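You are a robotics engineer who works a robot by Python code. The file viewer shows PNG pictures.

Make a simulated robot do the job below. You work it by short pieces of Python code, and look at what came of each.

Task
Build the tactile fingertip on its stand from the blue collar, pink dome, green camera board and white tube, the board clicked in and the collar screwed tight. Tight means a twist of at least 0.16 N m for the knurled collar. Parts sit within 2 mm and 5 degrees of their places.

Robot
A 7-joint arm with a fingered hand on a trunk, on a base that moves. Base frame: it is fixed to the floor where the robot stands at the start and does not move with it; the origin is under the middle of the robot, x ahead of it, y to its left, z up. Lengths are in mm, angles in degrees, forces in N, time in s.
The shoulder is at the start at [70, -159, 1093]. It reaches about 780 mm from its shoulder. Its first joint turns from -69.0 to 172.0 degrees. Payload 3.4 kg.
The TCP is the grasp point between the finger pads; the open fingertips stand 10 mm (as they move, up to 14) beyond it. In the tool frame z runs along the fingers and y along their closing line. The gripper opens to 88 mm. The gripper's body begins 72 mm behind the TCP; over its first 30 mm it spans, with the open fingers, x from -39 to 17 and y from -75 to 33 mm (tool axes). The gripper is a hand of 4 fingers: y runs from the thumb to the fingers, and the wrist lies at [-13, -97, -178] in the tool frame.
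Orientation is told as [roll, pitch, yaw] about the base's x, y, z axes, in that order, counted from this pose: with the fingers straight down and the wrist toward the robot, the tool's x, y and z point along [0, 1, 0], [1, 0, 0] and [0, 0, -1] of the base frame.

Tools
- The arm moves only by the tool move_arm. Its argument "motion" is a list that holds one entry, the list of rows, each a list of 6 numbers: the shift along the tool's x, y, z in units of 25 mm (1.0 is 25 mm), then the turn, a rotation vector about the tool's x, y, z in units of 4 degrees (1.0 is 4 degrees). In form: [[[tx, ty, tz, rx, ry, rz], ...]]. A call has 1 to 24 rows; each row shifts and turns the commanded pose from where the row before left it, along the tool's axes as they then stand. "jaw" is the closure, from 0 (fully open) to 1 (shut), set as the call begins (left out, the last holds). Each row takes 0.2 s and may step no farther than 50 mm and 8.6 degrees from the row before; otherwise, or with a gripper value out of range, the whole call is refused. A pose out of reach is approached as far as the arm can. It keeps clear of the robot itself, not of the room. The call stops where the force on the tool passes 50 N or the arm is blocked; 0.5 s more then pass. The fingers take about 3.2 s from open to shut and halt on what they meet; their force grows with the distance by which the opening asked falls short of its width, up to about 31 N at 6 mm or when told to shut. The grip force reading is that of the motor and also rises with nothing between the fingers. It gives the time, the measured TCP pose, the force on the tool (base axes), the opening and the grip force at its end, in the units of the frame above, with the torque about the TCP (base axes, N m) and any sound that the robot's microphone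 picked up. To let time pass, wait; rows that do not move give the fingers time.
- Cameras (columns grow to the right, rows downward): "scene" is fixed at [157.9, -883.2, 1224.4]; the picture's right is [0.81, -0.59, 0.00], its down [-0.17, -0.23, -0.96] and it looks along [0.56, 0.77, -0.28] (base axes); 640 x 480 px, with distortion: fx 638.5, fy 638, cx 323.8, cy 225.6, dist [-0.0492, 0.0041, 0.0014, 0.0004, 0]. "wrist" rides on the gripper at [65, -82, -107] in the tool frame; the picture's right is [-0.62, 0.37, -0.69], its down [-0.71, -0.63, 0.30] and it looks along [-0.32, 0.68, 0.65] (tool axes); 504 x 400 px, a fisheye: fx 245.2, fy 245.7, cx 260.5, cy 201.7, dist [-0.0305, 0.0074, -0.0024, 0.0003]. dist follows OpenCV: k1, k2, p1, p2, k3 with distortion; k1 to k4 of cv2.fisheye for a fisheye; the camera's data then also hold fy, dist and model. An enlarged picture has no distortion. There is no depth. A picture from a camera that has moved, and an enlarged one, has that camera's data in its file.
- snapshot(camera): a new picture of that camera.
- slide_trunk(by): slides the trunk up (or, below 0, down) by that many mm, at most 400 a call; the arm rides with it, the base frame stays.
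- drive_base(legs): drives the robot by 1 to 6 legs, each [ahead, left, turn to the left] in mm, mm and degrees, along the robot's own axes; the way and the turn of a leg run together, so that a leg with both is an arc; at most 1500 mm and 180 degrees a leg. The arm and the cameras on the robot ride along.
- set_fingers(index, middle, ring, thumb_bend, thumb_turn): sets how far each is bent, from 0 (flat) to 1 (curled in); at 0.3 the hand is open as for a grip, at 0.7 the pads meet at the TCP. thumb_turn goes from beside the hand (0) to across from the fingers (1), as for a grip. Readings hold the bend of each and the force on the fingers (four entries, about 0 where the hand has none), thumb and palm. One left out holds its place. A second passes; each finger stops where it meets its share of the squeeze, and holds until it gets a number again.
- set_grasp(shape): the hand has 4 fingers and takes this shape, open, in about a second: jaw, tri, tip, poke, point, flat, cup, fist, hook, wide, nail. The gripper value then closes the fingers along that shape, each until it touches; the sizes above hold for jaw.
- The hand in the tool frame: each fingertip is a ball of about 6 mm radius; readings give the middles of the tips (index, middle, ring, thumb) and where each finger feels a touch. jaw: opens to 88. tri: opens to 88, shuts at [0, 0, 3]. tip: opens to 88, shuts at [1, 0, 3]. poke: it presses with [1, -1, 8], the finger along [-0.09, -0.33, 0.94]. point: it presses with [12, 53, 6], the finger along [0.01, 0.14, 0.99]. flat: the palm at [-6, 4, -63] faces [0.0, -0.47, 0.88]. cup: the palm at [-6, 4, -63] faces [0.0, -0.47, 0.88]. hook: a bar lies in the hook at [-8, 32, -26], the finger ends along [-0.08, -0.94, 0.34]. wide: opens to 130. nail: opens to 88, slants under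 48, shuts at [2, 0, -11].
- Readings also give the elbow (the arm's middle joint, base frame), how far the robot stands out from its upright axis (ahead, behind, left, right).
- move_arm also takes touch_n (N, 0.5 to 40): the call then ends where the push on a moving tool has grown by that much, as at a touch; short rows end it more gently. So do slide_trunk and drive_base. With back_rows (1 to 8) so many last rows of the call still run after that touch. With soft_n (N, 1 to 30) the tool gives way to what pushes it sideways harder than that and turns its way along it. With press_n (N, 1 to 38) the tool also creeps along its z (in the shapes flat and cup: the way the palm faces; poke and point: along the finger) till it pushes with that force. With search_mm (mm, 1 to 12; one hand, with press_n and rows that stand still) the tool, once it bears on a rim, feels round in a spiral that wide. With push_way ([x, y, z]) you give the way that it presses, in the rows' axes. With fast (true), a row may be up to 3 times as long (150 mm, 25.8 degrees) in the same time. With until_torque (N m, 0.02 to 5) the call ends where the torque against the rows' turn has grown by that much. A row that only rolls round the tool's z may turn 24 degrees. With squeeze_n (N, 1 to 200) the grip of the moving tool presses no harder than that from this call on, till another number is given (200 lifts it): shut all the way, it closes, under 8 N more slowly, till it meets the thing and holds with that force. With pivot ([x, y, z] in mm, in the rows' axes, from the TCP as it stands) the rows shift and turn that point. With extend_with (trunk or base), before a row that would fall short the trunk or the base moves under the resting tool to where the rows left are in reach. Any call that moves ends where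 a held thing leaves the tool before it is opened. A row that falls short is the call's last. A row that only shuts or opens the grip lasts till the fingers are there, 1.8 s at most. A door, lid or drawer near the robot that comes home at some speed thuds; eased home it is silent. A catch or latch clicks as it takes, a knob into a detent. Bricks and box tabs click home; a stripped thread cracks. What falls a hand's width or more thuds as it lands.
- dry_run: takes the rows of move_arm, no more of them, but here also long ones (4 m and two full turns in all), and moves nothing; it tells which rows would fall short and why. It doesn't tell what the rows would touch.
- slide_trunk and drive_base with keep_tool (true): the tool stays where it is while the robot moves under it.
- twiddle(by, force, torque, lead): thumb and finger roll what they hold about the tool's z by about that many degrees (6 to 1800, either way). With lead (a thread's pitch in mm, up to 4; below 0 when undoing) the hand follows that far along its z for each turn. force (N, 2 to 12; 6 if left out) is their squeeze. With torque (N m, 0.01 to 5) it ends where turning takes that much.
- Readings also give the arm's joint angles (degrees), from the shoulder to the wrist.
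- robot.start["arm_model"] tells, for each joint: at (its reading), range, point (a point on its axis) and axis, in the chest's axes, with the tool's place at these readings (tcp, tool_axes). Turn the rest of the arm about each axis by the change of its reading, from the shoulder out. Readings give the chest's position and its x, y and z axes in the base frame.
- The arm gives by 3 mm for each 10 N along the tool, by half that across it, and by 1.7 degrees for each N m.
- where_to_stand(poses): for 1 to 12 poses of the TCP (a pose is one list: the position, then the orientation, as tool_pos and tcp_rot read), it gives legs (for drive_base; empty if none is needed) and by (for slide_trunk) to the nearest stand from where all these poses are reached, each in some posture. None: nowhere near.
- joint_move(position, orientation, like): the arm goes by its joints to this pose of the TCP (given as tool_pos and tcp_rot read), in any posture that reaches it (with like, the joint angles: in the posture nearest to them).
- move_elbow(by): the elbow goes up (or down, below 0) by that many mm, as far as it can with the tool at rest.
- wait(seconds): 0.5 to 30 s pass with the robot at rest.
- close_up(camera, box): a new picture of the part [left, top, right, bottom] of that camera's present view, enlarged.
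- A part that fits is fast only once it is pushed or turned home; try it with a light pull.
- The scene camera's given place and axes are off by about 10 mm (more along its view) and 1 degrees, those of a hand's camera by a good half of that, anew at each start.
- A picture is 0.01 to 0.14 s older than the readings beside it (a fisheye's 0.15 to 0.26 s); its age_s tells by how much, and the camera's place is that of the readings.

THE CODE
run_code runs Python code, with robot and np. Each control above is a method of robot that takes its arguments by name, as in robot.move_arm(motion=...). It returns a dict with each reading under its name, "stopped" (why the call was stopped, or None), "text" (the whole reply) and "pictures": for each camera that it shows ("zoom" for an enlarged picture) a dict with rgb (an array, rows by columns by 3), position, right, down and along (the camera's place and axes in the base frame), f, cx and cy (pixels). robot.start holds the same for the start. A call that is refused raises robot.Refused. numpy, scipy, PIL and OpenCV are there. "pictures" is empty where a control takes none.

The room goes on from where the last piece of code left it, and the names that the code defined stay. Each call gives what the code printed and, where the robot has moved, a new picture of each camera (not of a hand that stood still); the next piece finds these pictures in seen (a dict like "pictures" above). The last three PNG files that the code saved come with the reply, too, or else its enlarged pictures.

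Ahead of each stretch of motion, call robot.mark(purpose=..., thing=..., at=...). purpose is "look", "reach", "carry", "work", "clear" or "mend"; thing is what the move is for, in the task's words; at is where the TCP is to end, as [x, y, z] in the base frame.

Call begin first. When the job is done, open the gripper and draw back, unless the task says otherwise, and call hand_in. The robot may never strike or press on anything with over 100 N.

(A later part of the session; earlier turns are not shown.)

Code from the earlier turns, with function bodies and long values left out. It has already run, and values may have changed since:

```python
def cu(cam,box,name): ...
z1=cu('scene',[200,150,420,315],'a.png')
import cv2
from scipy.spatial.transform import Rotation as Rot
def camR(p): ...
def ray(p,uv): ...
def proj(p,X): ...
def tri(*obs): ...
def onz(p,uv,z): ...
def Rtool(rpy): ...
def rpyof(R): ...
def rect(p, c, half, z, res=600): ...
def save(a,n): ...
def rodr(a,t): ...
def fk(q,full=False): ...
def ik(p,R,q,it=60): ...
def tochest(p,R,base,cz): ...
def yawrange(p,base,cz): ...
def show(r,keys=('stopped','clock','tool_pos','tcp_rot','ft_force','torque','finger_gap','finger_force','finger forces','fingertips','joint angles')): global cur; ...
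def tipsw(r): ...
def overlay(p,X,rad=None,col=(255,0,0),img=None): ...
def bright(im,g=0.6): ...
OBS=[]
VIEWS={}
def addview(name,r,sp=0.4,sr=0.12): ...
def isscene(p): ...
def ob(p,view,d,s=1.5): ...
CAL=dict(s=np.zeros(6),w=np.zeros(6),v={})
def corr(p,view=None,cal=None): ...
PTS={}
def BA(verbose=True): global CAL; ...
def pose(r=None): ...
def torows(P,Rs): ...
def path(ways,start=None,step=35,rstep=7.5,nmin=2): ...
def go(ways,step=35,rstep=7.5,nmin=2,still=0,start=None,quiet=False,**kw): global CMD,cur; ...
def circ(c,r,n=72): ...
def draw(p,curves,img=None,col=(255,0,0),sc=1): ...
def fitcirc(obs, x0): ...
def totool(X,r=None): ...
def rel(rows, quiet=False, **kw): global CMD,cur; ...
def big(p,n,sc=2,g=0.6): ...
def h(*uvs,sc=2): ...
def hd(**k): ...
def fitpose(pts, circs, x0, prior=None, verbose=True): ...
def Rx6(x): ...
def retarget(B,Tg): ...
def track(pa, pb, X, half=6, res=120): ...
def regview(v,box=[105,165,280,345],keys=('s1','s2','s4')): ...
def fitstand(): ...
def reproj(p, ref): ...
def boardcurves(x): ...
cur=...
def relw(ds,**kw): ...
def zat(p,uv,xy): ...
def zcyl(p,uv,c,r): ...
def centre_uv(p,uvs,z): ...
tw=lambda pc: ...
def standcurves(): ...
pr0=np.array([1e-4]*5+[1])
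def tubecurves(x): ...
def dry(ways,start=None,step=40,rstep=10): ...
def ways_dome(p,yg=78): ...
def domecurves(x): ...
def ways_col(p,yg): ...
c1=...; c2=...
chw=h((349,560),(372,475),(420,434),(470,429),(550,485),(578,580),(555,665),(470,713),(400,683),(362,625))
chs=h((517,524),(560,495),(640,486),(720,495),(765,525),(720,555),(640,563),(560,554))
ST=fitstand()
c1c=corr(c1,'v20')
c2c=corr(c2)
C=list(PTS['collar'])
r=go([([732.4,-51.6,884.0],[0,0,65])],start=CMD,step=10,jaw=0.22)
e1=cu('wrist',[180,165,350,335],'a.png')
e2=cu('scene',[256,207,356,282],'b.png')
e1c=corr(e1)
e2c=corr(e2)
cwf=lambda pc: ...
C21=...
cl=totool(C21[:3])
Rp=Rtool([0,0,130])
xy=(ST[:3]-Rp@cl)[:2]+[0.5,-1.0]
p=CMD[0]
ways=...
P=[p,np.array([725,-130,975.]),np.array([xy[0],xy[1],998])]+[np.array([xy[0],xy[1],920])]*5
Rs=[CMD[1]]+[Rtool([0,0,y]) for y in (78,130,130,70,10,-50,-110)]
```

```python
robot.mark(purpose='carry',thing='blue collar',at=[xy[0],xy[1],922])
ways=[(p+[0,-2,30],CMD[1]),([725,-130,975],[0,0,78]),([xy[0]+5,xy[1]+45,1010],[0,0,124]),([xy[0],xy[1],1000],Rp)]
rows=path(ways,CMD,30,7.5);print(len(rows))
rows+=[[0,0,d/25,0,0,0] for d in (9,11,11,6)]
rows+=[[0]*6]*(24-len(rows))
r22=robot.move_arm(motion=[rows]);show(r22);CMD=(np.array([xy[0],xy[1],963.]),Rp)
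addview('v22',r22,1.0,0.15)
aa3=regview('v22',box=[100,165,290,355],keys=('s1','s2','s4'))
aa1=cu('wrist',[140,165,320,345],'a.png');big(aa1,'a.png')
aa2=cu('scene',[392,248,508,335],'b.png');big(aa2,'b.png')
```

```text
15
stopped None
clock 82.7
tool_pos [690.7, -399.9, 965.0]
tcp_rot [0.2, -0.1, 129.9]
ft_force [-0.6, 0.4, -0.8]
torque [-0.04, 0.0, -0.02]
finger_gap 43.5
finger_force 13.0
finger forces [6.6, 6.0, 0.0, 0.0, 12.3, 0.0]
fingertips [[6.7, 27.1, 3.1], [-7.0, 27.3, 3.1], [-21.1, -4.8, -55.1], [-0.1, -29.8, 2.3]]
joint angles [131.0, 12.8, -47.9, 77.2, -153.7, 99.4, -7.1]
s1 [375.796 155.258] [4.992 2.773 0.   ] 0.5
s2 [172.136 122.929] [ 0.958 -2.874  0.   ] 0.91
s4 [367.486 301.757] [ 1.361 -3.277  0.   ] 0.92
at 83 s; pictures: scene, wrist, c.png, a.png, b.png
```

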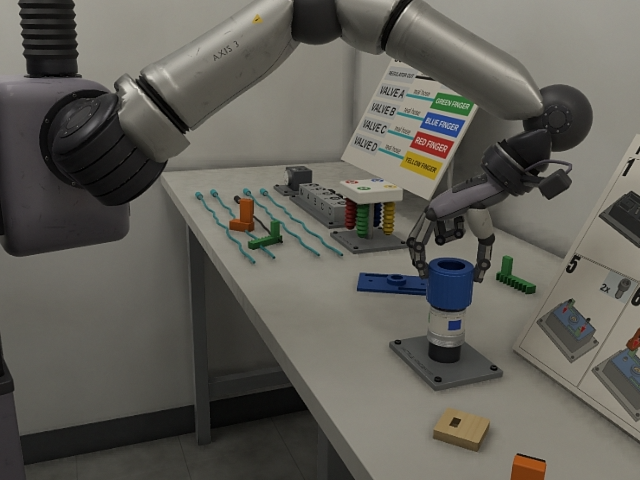

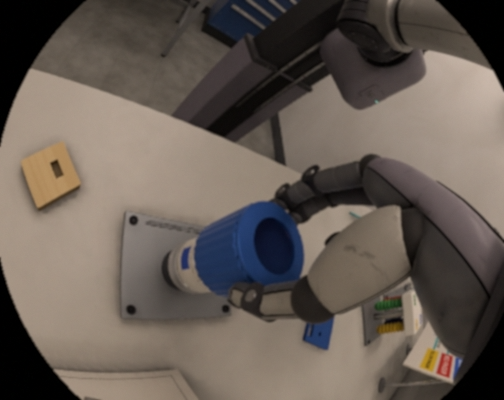

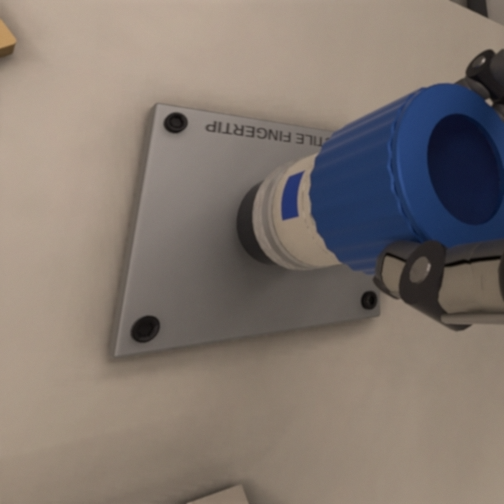

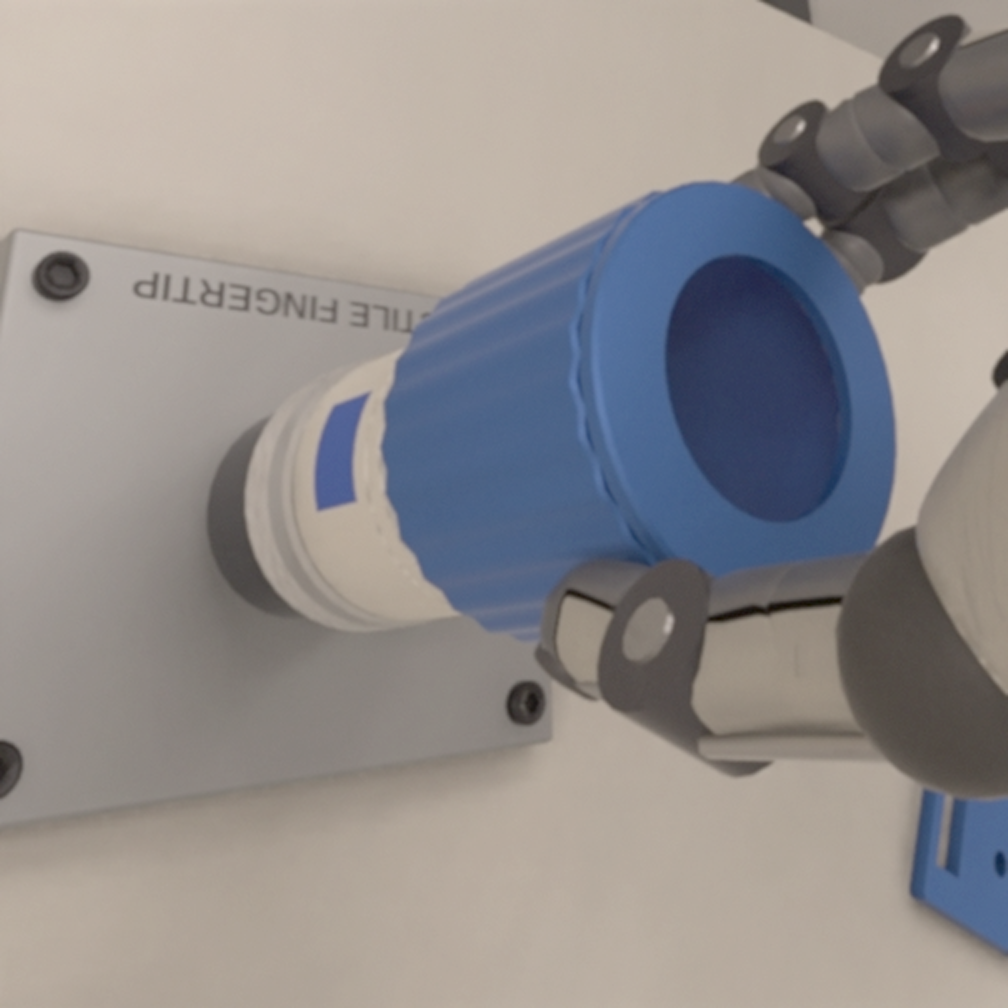

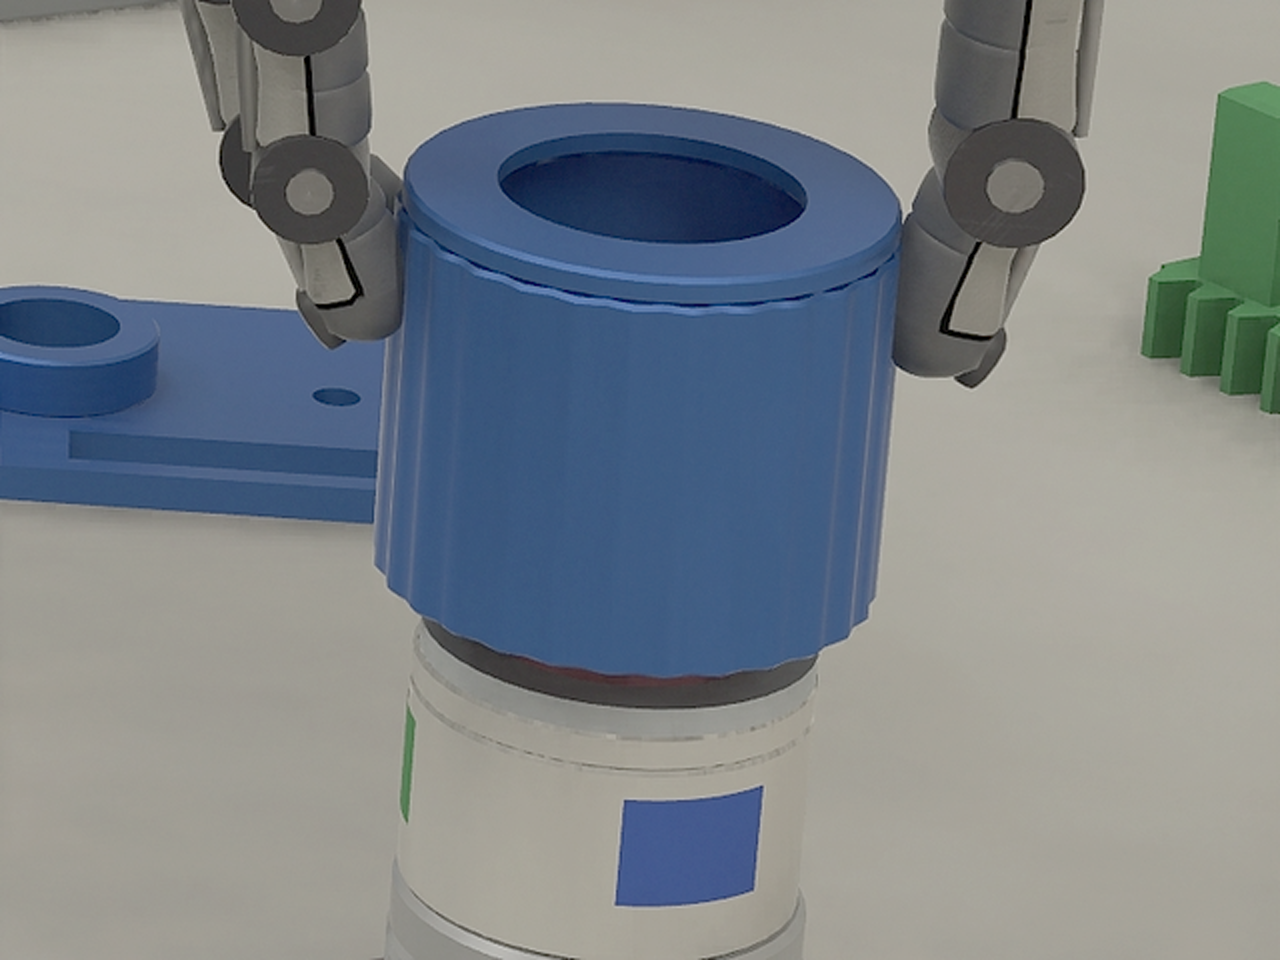

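```python
OBS[:]=[o for o in OBS if o[1]!='v22']
ob(aa1,'v22',hd(s2=(63,273),s4=(530,703),ih22=(790,129),th22=(648,629),ip22=(919,50)),1.0);ob(aa3,'v22',dict(s3=(147,328.5)),1.0)
ob(aa2,None,hd(ih22=(309,191),th22=(1015,186),ip22=(297,-1)),1.0)
VIEWS['v22'].update(sp=1.5)
BA(False);ST=fitstand();print(CAL['v']['v22'],CAL['w'])
a1c=corr(aa1,'v22');a2c=corr(aa2)
cw=[(a1c,h((665,360),(683,287),(735,254),(795,285),(840,362),(851,425),(833,492),(780,521),(715,488),(676,420)),(0,0,0),15.9),(a1c,h((710,182),(790,212),(850,280),(886,370),(896,450),(880,533)),(0,0,-0.3),25.4),(a1c,h((382,450),(397,360),(401,537),(454,608)),(0,0,-42.7),26.3)]
cs=[(a2c,h((498,175),(540,142),(630,132),(730,147),(790,175),(807,203),(770,233),(690,243),(580,229),(520,203)),(0,0,0),15.9),(a2c,h((403,175),(470,119),(600,102),(750,120),(860,165),(902,215)),(0,0,-0.3),25.6),(a2c,h((375,565),(419,615),(501,653),(607,676),(717,677),(803,660),(868,617)),(0,0,-42.7),26.3)]
C22=fitpose([],cw+cs,[692,-402,972,0,0,0],pr0);pr1=pr0.copy();pr1[2]=0.5
print(fitpose([],cw,C22,pr1)[:0],fitpose([],cs,C22,pr1)[:0]);print('bottom',C22[:3]+Rx6(C22)@[0,0,-43],totool(C22[:3]))
def collarcurves(x):
    R=Rx6(x);return [c@R.T+x[:3] for c in [circ((0,0,0),15.9),circ((0,0,-0.3),25.6),circ((0,0,-42.7),26.3)]]
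stack=lambda: domecurves(np.r_[ST[:3]+[0,0,28.8],0,0,0])[:1]+tubecurves(np.r_[ST[:3]+[0,0,25.8],0,0,0])[2:]+standcurves()[2:]
save(draw(a2c,collarcurves(C22)+stack(),sc=2),'a.png');save(draw(a1c,collarcurves(C22)+stack(),sc=2),'b.png')
```

```text
pose [ 692.27 -401.92  893.31    0.24    0.17  -13.84] rms 0.13 max 0.28
[-0.604  1.005 -1.114  0.1    0.028  0.062] [-7.782  2.417 10.891  0.363  0.024  0.088]
pose [ 691.23 -402.23  971.73    0.39   -0.79    0.  ] rms 0.3 max 0.57
pose [ 690.99 -401.02  970.64   -0.02   -1.14    0.  ] rms 0.15 max 0.55
pose [ 691.26 -402.4   971.86    0.78   -0.6    -0.  ] rms 0.22 max 0.47
[] []
bottom [ 691.828 -401.935  928.739] [ 1.11 -2.12 -6.73]
at 83 s; pictures: a.png, b.png
```

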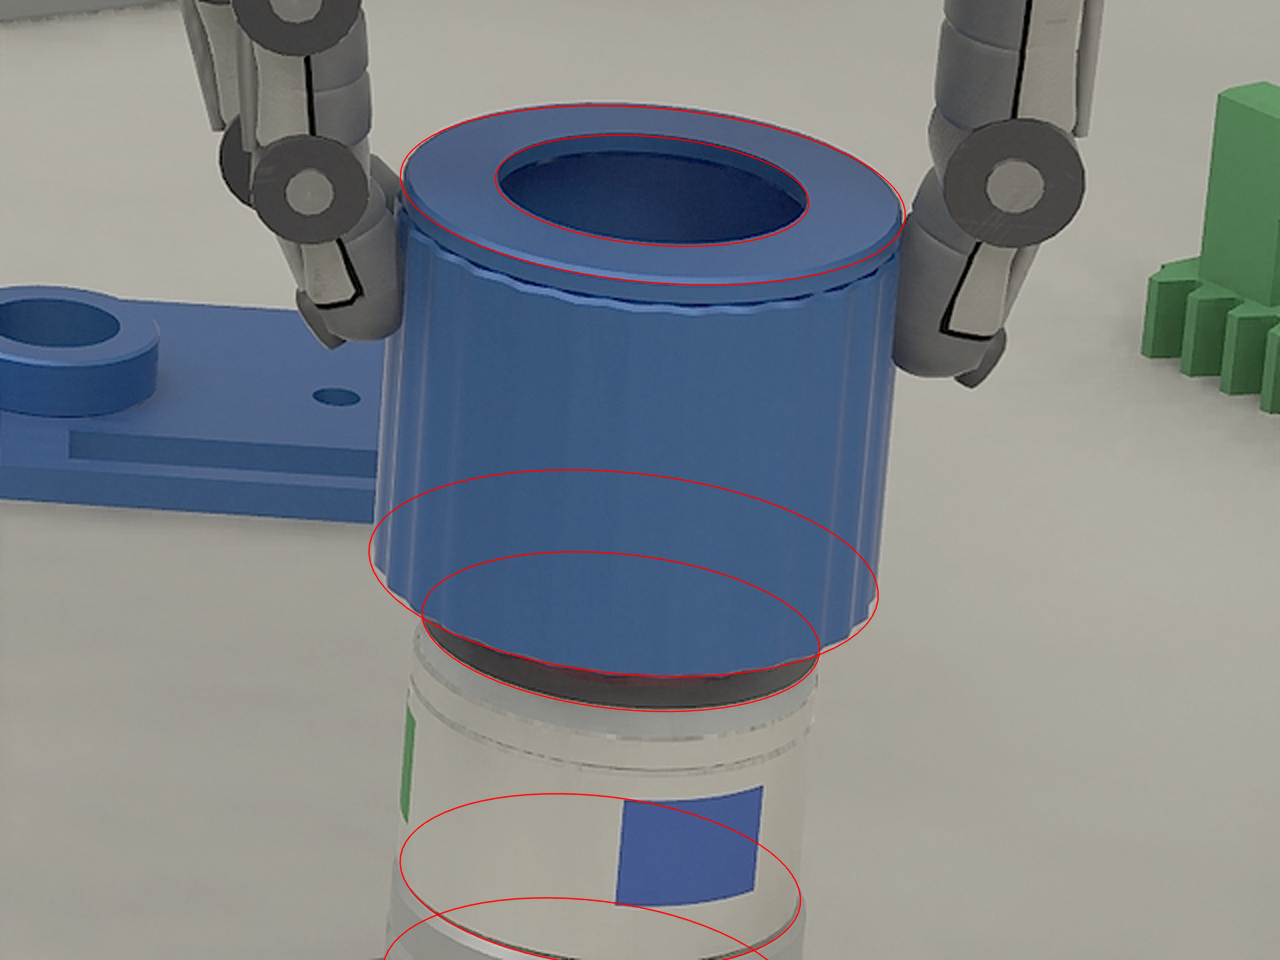

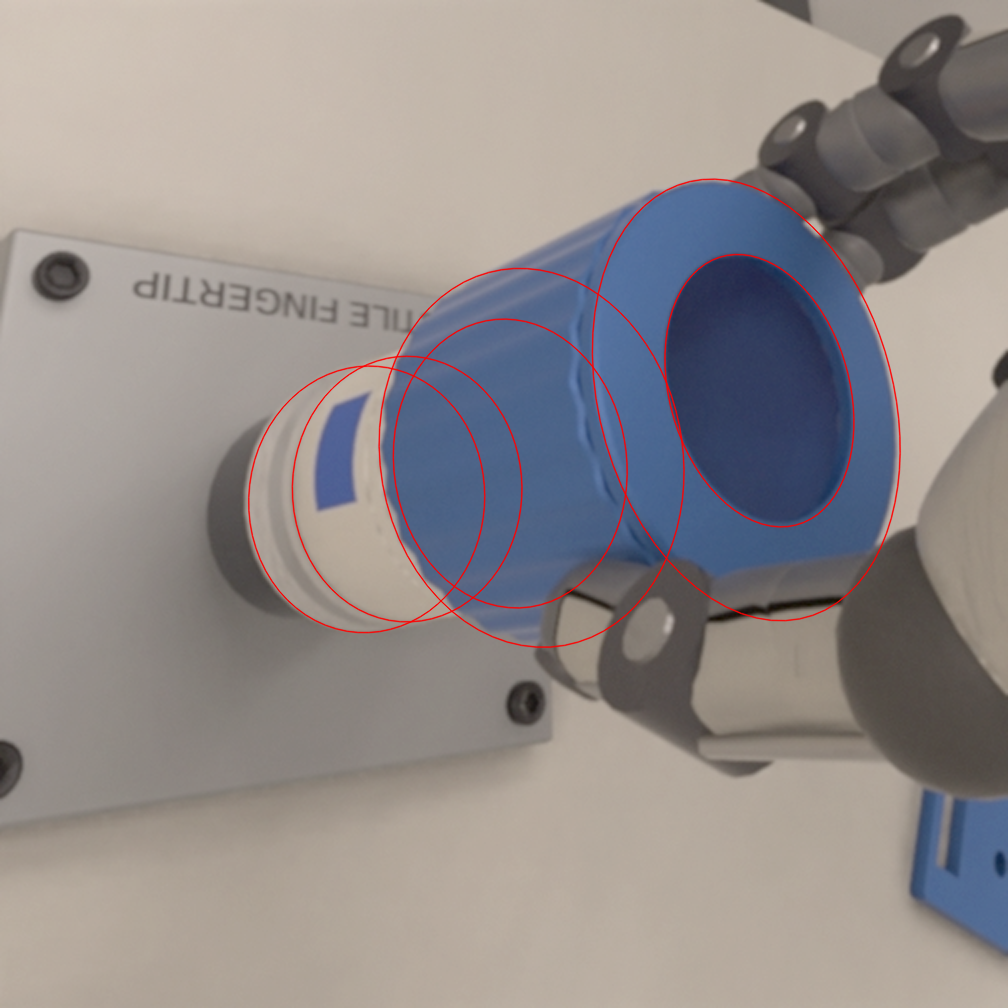

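```python
pt,Rt=retarget(np.array([691.25,-402.2,971.7,0.45,-0.8,0]),np.array([692.2,-401.9,969.2,0,0,0]))
rows=torows([CMD[0],pt],[CMD[1],Rt]);rows=[[*(np.array(rows[0][:3])*25),*(np.array(rows[0][3:])*4)]]
dn=Rt.T@[0,0,-1]
rows+=[list(dn*3.2)]*10+[list(dn*1.1)]*10+[[0,0,0]]*3
r23=rel(rows,touch_n=4)
b1=cu('wrist',[140,165,320,345],'a.png');big(b1,'a.png')
b2=cu('scene',[392,275,508,362],'b.png');big(b2,'b.png')
```

```text
stopped stopped in row 22: the force on the tool changed by as much as was asked; the commanded pose now lies on the row's line, as far along as the tool got
clock 87.6
tool_pos [693.0, -399.9, 921.7]
tcp_rot [0.7, 0.0, 129.8]
ft_force [1.4, 1.2, 0.7]
torque [0.03, 0.01, -0.01]
finger_gap 43.1
finger_force 12.9
finger forces [7.3, 6.6, 0.1, 0.0, 13.3, 0.1]
fingertips [[7.8, 27.7, 3.1], [-7.0, 27.3, 3.1], [-21.1, -4.8, -55.1], [-0.9, -30.1, 2.3]]
joint angles [124.5, 12.4, -48.5, 77.7, -149.0, 95.8, -9.8]
cmd [ 692.  -401.2  917.5] [  0.9  -0.2 130. ]
  >> touch: [[7.6, 23.5, 3.7], [-6.9, 24.3, 3.2], -, [-0.3, -27.2, 2.0]]
  >> joints allow a turn about the tool's z of: [360.0, -100.0]
  >> stopped in row 22: the force on the tool changed by as much as was asked; the commanded pose now lies on the row's line, as far along as the tool got
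at 88 s; pictures: scene, wrist, a.png, b.png
```

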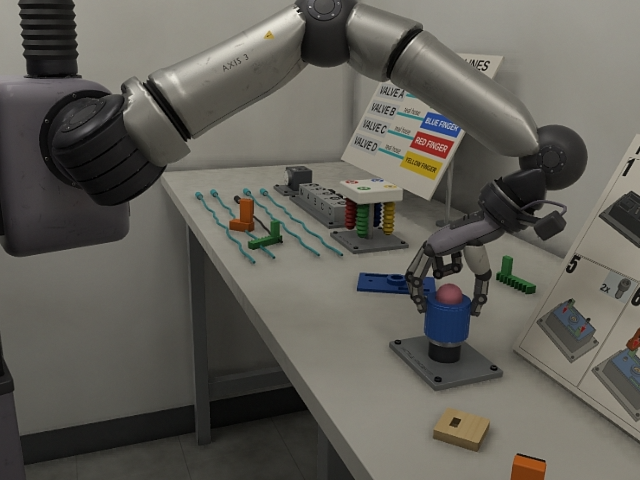

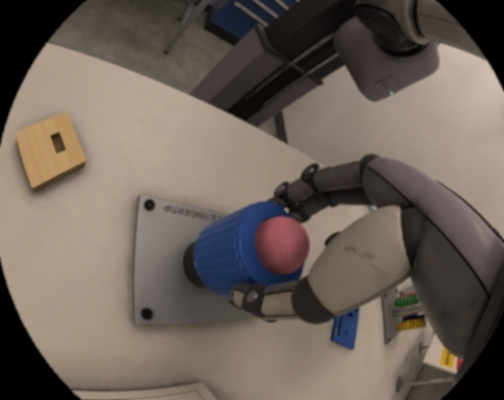

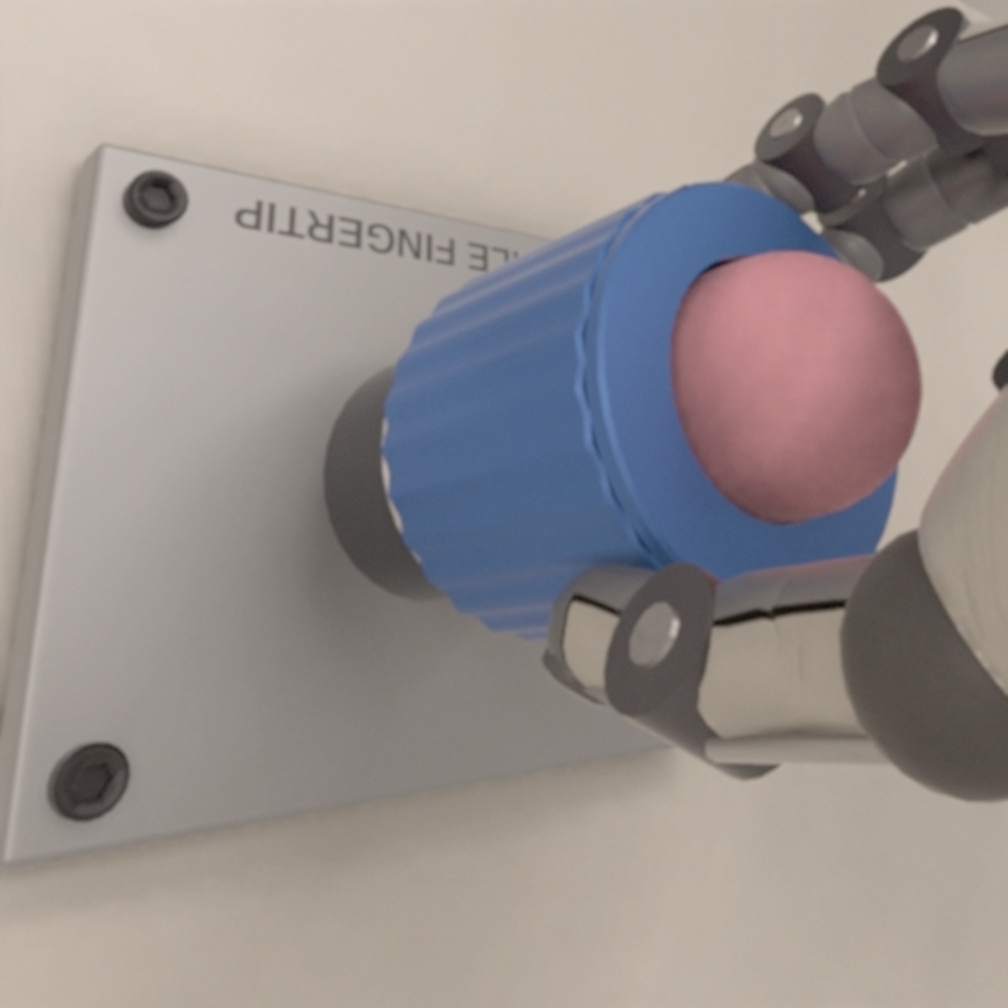

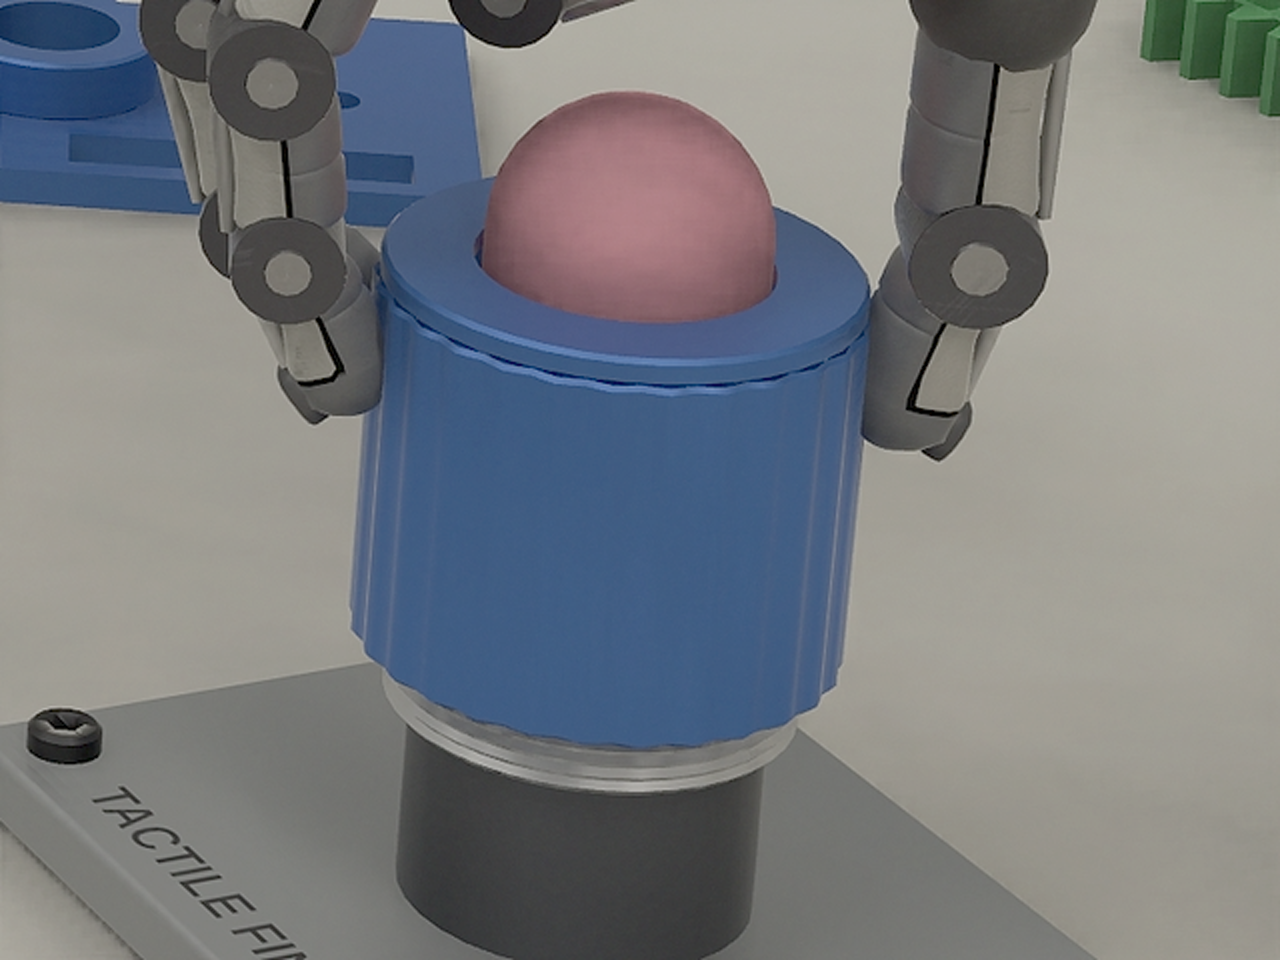

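```python
b2c=corr(b2)
cs=[(b2c,h((474,250),(500,288),(580,314),(660,323),(740,313),(777,280)),(0,0,0),15.8),(b2c,h((381,250),(420,201),(490,178),(790,216),(850,255),(870,293)),(0,0,-0.3),25.5),(b2c,h((350,628),(392,680),(472,720),(578,743),(686,746),(771,730),(836,686)),(0,0,-42.7),26.2)]
prc=np.array([1,1,1e-4,1e-4,1e-4,1])
C23=fitpose([],cs,[ST[0],ST[1],928,0,0,0],prc)
def bluemask(p):
    a=cv2.GaussianBlur(p['rgb'].astype(np.float32),(0,0),0.7);return (a[...,2]-a[...,0])/(a[...,2]+a[...,0]+5)
def collarz(p,ref=b2,zref=None):
    # vertical shift of the collar's top outline against the reference picture
    zref=C23[2] if zref is None else zref
    pc=corr(p);rc=corr(ref);A=bluemask(ref);Bm=bluemask(p)
    th=np.radians(np.linspace(222-60,222+60,61));zs_=np.linspace(-8,8,161)
    def edge(M,cam,r,z0):
        X=np.array([[ST[0]+r*np.cos(t),ST[1]+r*np.sin(t),z0+z] for t in th for z in zs_])
        uv=proj(cam,X).astype(np.float32).reshape(len(th),len(zs_),2)
        V=cv2.remap(M,uv[...,0],uv[...,1],cv2.INTER_LINEAR)
        return np.array([zs_[np.argmax(v>0.25)] for v in V])
    d=edge(Bm,pc,26,zref-43)-edge(A,rc,26,zref-43)
    return round(zref+np.median(d),2),np.polyfit(26*np.sin(th-th.mean()),d,1)[0].round(3)
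print(collarz(b2),'seat about',ST[2]+29+2.3)
```

```text
pose [ 692.3  -401.92  929.8    -0.23    0.4     0.  ] rms 0.13 max 0.24
(np.float64(929.8), np.float64(0.0)) seat about 924.6050369429207
at 88 s; pictures: none, as the robot has not moved
```

```python
def extra(r):
    for l in r['text'].split('\n'):
        if l.split(':')[0] not in robot.start and not l.startswith('at ') : print('  >>',l)
def turn(degs,**kw):
    r=robot.move_arm(motion=[[[0,0,0,0,0,d/4] for d in degs]],**kw);show(r);extra(r);return r
robot.mark(purpose='work',thing='blue collar',at=[692.5,-402,920])
r24=turn([0,0,4,8]+[10]*16+[6,2,0,0],pivot=[0.3,-1.6,0],press_n=4,until_torque=0.15)
b3=cu('scene',[392,275,508,362],'b.png');big(b3,'b.png');print(collarz(b3))
b4=cu('wrist',[140,165,320,345],'a.png');save(bright(b4['rgb']),'a.png')
```

```text
stopped None
clock 92.9
tool_pos [692.2, -403.8, 921.4]
tcp_rot [-0.5, -0.1, -50.2]
ft_force [-1.6, 0.3, 5.1]
torque [-0.01, 0.0, -0.03]
finger_gap 42.8
finger_force 13.2
finger forces [6.9, 5.7, 0.0, 0.0, 13.4, 0.0]
fingertips [[7.8, 27.7, 3.1], [-7.0, 27.3, 4.3], [-21.1, -4.8, -55.1], [-1.3, -30.8, 2.6]]
joint angles [137.4, -14.9, -51.9, 131.0, -65.3, 27.3, 97.0]
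  >> mean force: [-1.9, 0.36, 3.22]
  >> touch: [[6.6, 23.6, 2.5], [-6.1, 23.5, 3.3], -, [0.2, -26.7, 2.0]]
  >> joints allow a turn about the tool's z of: [200.0, -280.0]
(np.float64(929.1), np.float64(-0.0))
at 93 s; pictures: scene, wrist, b.png, a.png
```

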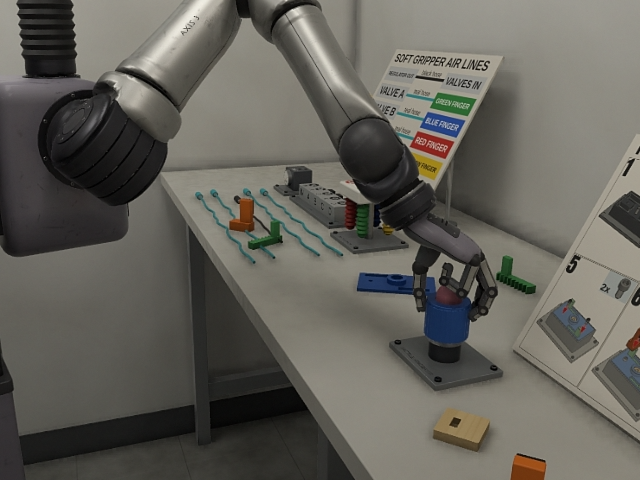

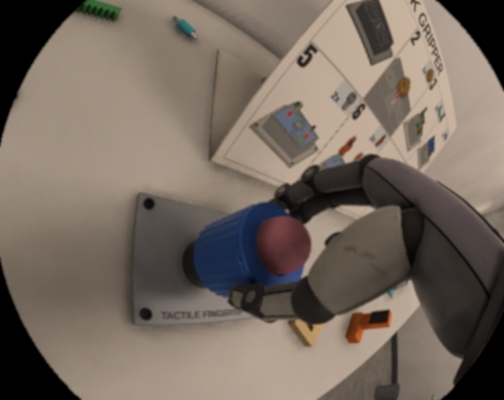

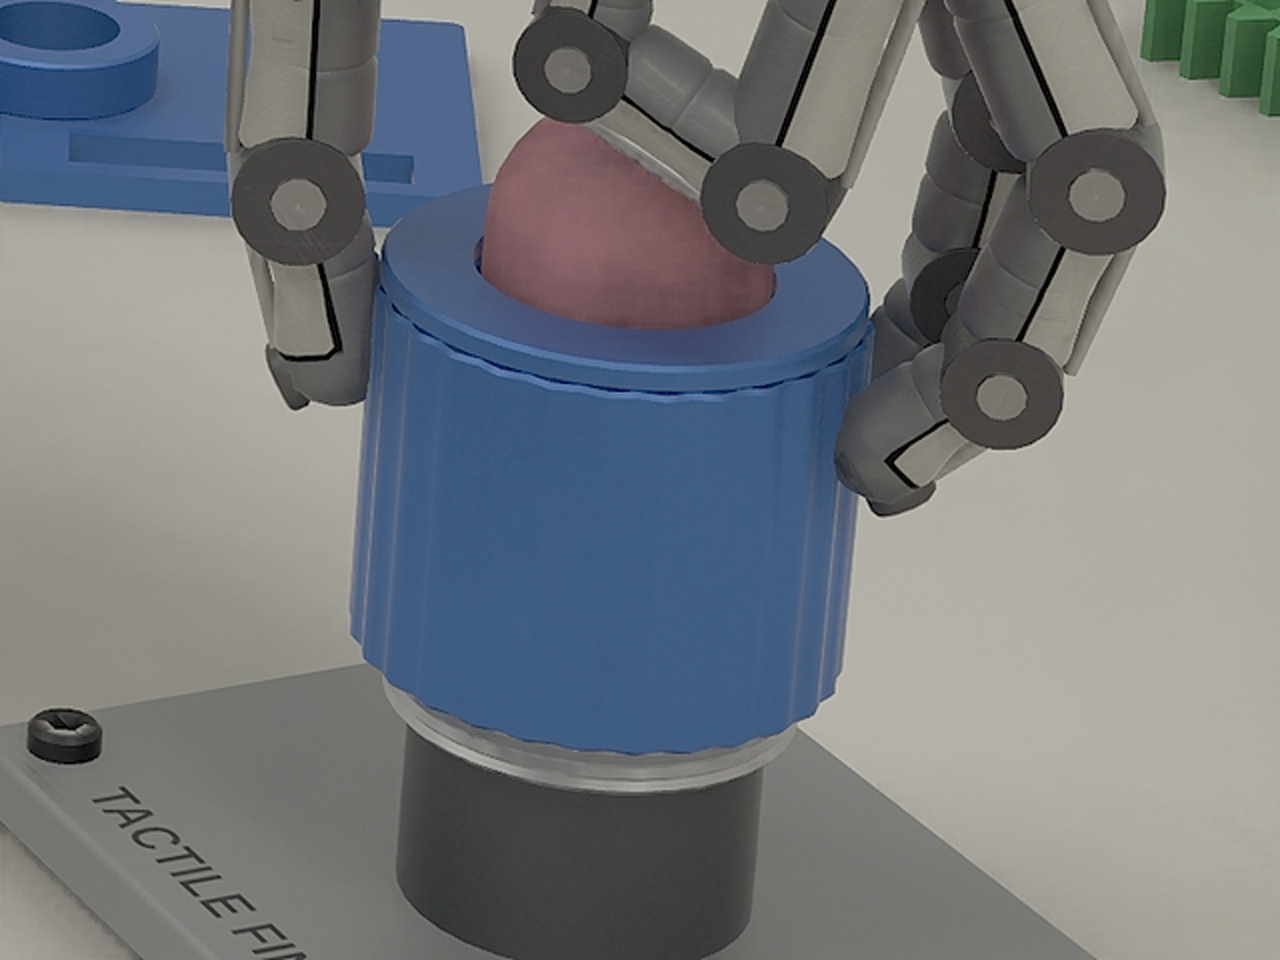

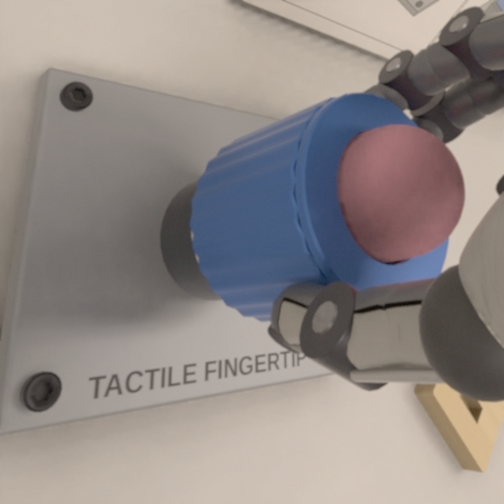

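```python
def prof(total,step):
    n=int(np.ceil(abs(total)/step+1));w=np.ones(n);w[0]=w[-1]=0.5
    return list(w/w.sum()*total)
PIV=[0.1,-1.4,0]
def brief(r,tag):
    print(tag,r['clock'],r['tool_pos'],r['tcp_rot'],'F',r['ft_force'],'T',r['torque'],'gap',r['finger_gap'],'grip',r['finger_force'],r['finger forces'],r['stopped'])
    for l in r['text'].split('\n'):
        if l.startswith('heard') or 'short' in l: print('   >>',l)
def regrip(back,first=(0,0,-1.2,0,0,0)):
    f=np.array(first,float)
    rows=[list(np.r_[f[:3]/25,f[3:]/4]),[0]*6,[0]*6]
    r=robot.move_arm(motion=[rows],jaw=0.24);brief(r,'open')
    assert r['finger_gap']>58
    r=robot.move_arm(motion=[[[0,0,0,0,0,-d/4] for d in prof(back,16)]],pivot=PIV);brief(r,'back')
    assert r['stopped'] is None
    r=robot.move_arm(motion=[[[0]*6]],jaw=1,squeeze_n=13);brief(r,'grip')
    return r
def stroke(deg,step=11,tq=0.15):
    global cur
    r=robot.move_arm(motion=[[[0,0,0,0,0,d/4] for d in prof(deg,step)+[0]]],pivot=PIV,press_n=3,until_torque=tq);brief(r,'turn');cur=r
    z=cu('scene',[392,275,508,362],'b.png');print('collar z',collarz(z));save(bright(z['rgb']),'b.png')
    return r
Rn=Rt@Rot.from_euler('z',180,degrees=True).as_matrix()
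fix=0.75*np.degrees(Rot.from_matrix(Rn.T@Rtool([0,0,-50])).as_rotvec());print(fix)
r=regrip(205,(0,0,-1.2,*fix))
if np.hypot(*r['ft_force'][:2])<7: r=stroke(215)
```

```text
[-0.127  0.677  0.   ]
open 94.1 [693.6, -403.3, 921.5] [0.1, 0.0, -50.5] F [0.2, -0.1, 0.7] T [0.04, 0.02, 0.02] gap 67.1 grip 0.0 [0.1, 0.1, 0.0, 0.0, 0.1, 0.0] None
back 97.6 [692.5, -401.3, 920.9] [0.0, 0.2, 155.1] F [1.1, -0.1, 0.1] T [0.0, 0.01, 0.04] gap 66.0 grip 0.0 [0.0, 0.1, 0.0, 0.1, 0.1, 0.0] None
grip 99.4 [692.1, -401.3, 920.7] [0.0, 0.2, 154.9] F [0.1, -0.2, -0.2] T [-0.03, 0.01, 0.03] gap 44.2 grip 13.6 [6.6, 5.9, 0.1, 0.0, 12.3, 0.0] None
turn 104.2 [692.4, -402.5, 919.0] [0.6, -0.2, -60.1] F [-1.5, 2.5, 4.0] T [0.05, 0.05, 0.03] gap 43.5 grip 12.9 [5.5, 4.9, 0.0, 0.1, 14.1, 0.0] None
collar z (np.float64(928.1), np.float64(0.001))
at 104 s; pictures: scene, wrist, b.png
```

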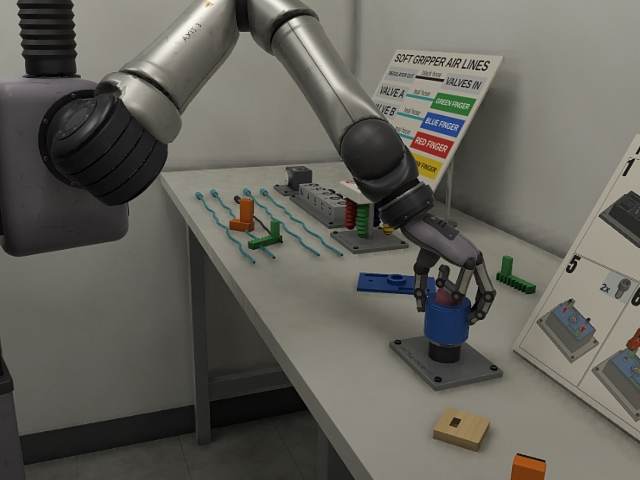

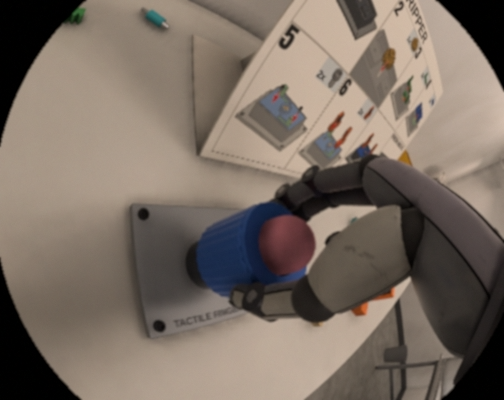

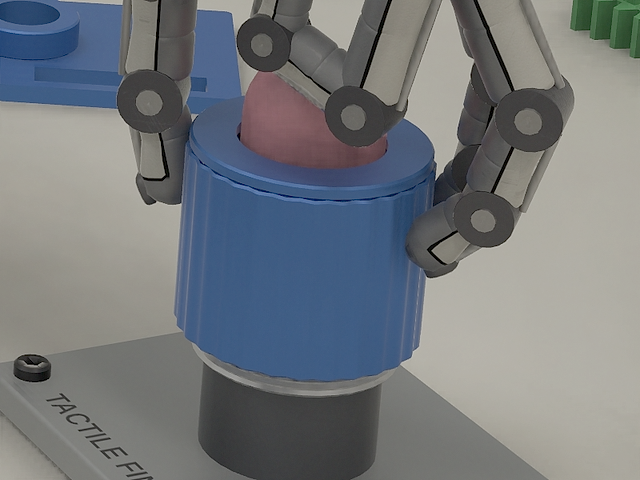

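```python
for i in range(2):
    r=regrip(215,(0,0,-1.0,0,0,0))
    if np.hypot(*r['ft_force'][:2])>7: break
    r=stroke(215,tq=0.12)
    if r['stopped']: break
```

```text
open 105.3 [693.8, -404.7, 918.1] [0.1, -0.2, -60.3] F [-1.0, 0.1, -0.6] T [-0.02, -0.02, -0.01] gap 69.6 grip 0.1 [0.1, 0.0, 0.1, 0.0, 0.0, 0.0] None
back 109.0 [692.4, -401.1, 917.7] [0.0, 0.1, 155.2] F [-0.3, -0.4, -0.2] T [0.01, 0.0, -0.01] gap 68.4 grip 0.1 [0.0, 0.0, 0.1, 0.0, 0.0, 0.1] None
grip 110.9 [692.0, -401.6, 917.5] [0.0, 0.2, 155.0] F [-0.5, 0.1, -0.7] T [0.01, 0.07, 0.0] gap 44.0 grip 12.9 [6.6, 6.6, 0.0, 0.1, 12.3, 0.1] None
turn 115.6 [693.9, -404.3, 915.3] [0.0, -0.3, -60.5] F [0.6, 1.6, 2.6] T [0.04, 0.03, 0.07] gap 43.6 grip 12.8 [6.7, 5.5, 0.1, 0.0, 13.3, 0.1] None
collar z (np.float64(927.3), np.float64(-0.001))
open 116.8 [692.8, -402.9, 914.9] [-0.2, -0.2, -60.2] F [-0.5, 0.4, 1.0] T [0.05, 0.01, -0.05] gap 66.7 grip 0.1 [0.1, 0.0, 0.0, 0.0, 0.1, 0.0] None
back 120.6 [691.4, -401.9, 915.4] [-0.1, 0.3, 154.7] F [-0.5, 0.4, 0.4] T [0.03, 0.01, -0.02] gap 66.4 grip 0.0 [0.1, 0.0, 0.1, 0.1, 0.1, 0.0] None
grip 122.5 [691.4, -402.0, 915.4] [-0.1, 0.4, 154.7] F [-0.6, -1.5, 0.3] T [-0.01, 0.01, 0.01] gap 44.4 grip 13.0 [6.4, 5.5, 0.0, 0.0, 12.2, 0.1] None
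turn 127.2 [691.8, -402.9, 914.3] [0.3, -0.1, -60.0] F [-0.2, 3.0, 3.5] T [0.05, 0.03, 0.03] gap 43.3 grip 12.8 [6.0, 4.9, 0.1, 0.0, 14.0, 0.1] None
collar z (np.float64(926.4), np.float64(-0.0))
at 127 s; pictures: scene, wrist, b.png
```

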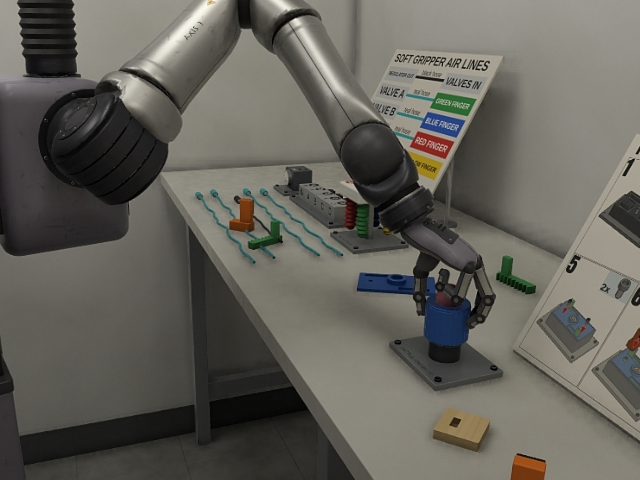

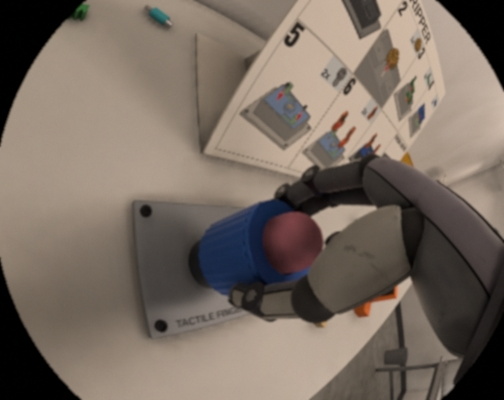

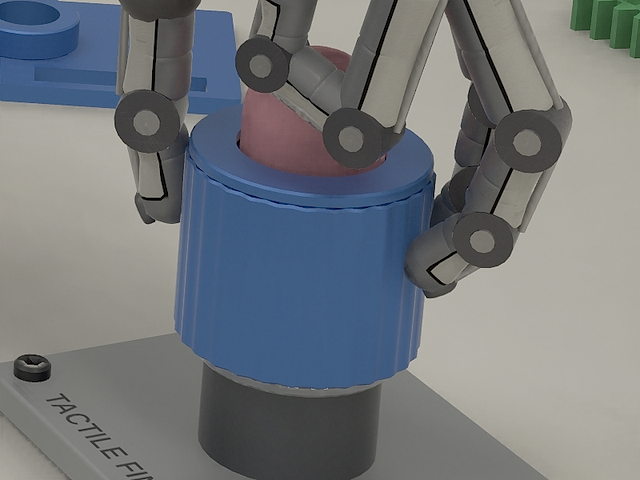

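```python
r=regrip(215,(0,0,-5.0,0,0,0))
if np.hypot(*r['ft_force'][:2])<7: r=stroke(215,step=10,tq=0.11)
```

```text
open 128.3 [693.9, -404.4, 917.6] [0.4, -0.1, -60.2] F [0.5, -0.3, -0.7] T [-0.03, 0.04, 0.0] gap 68.6 grip 0.0 [0.0, 0.0, 0.1, 0.0, 0.0, 0.1] None
back 132.0 [692.3, -402.8, 917.3] [0.1, 0.4, 154.8] F [0.0, 0.1, -0.1] T [0.03, 0.03, -0.01] gap 68.5 grip 0.0 [0.1, 0.1, 0.0, 0.0, 0.0, 0.0] None
grip 134.1 [692.4, -402.5, 917.2] [0.0, 0.3, 154.9] F [-1.1, 0.4, -0.7] T [0.0, -0.01, 0.05] gap 44.4 grip 12.7 [5.9, 7.5, 0.0, 0.1, 12.1, 0.0] None
turn 139.2 [692.3, -402.9, 915.1] [-0.1, -0.1, -60.0] F [-0.1, 1.9, 2.1] T [0.03, 0.03, 0.0] gap 43.7 grip 13.7 [4.7, 6.3, 0.1, 0.1, 12.8, 0.1] None
collar z (np.float64(925.4), np.float64(0.001))
at 139 s; pictures: scene, wrist, b.png
```

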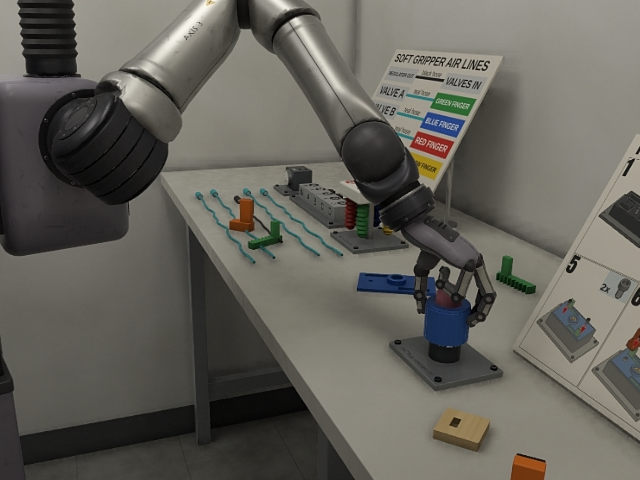

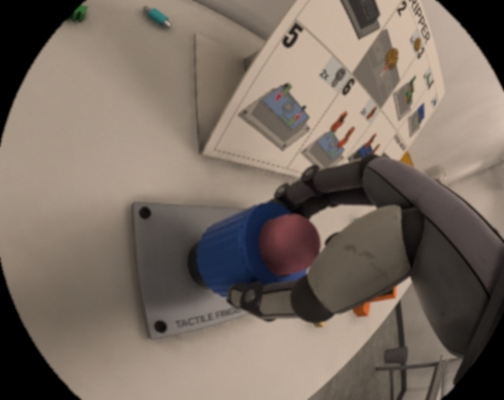

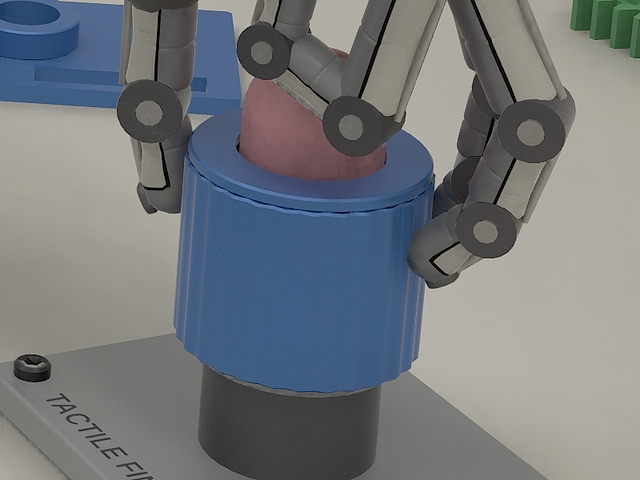

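```python
r=regrip(215,(0,0,-2.8,0,0,0))
if np.hypot(*r['ft_force'][:2])<7:
    for i in range(2):
        r=stroke(107.5,step=5,tq=0.11)
        if r['stopped']: break
print(r['text'])
```

```text
open 140.4 [694.2, -404.1, 915.8] [-0.1, 0.0, -59.9] F [0.1, -0.3, -0.6] T [0.04, 0.02, -0.01] gap 68.5 grip 0.2 [0.0, 0.1, 0.1, 0.0, 0.1, 0.0] None
back 144.1 [691.6, -401.8, 915.1] [-0.1, 0.2, 155.2] F [-0.8, 0.1, 0.1] T [-0.03, -0.01, -0.01] gap 68.2 grip 0.1 [0.1, 0.1, 0.0, 0.0, 0.0, 0.0] None
grip 146.2 [691.7, -401.7, 915.4] [-0.1, 0.2, 155.1] F [-0.6, 2.1, -0.5] T [0.03, 0.01, 0.0] gap 44.1 grip 13.5 [5.8, 7.0, 0.0, 0.0, 12.1, 0.0] None
turn 148.2 [691.8, -401.4, 915.1] [-0.2, -0.1, 128.4] F [0.3, 2.4, 0.6] T [0.0, 0.03, 0.01] gap 43.9 grip 12.7 [6.3, 6.6, 0.0, 0.0, 12.1, 0.1] stopped in row 8: the torque grew by the amount asked; the commanded pose is now the measured one
collar z (np.float64(925.3), np.float64(0.0))
clock: 148.2
tool_pos: [691.8, -401.4, 915.1]
tcp_rot: [-0.2, -0.1, 128.4]
ft_force: [0.3, 2.4, 0.6]
torque: [0.0, 0.03, 0.01]
finger_gap: 43.9
finger_force: 12.7
shape: tri
bend: [0.49, 0.5, 1.0, 0.5, 1.0]
finger forces: [6.3, 6.6, 0.0, 0.0, 12.1, 0.1]
fingertips: [[7.1, 28.1, 3.6], [-6.7, 27.7, 2.9], [-21.1, -3.7, -55.2], [0.4, -30.2, 3.3]]
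touch: [[7.6, 25.3, 4.3], [-6.1, 24.3, 2.9], -, [0.7, -26.2, 3.2]]
joint angles: [117.9, 8.8, -56.1, 77.6, -139.4, 99.6, -15.2]
elbow: [641.1, -225.4, 1209.8]
joints allow a turn about the tool's z of: [180.0, -110.0]
trunk travel left (down, up): [-716.0, 124.0]
robot x, y, heading: [322.1, 2.7, -0.1]
stands out: [494.0, 247.0, 260.0, 538.0]
chest position: [322.3, -1.3, 1093.2]
chest axes: [[1.0, -0.0015, -0.0008], [0.0015, 1.0, 0.001], [0.0008, -0.001, 1.0]]
stopped in row 8: the torque grew by the amount asked; the commanded pose is now the measured one
at 148 s; pictures: scene, wrist, b.png
```

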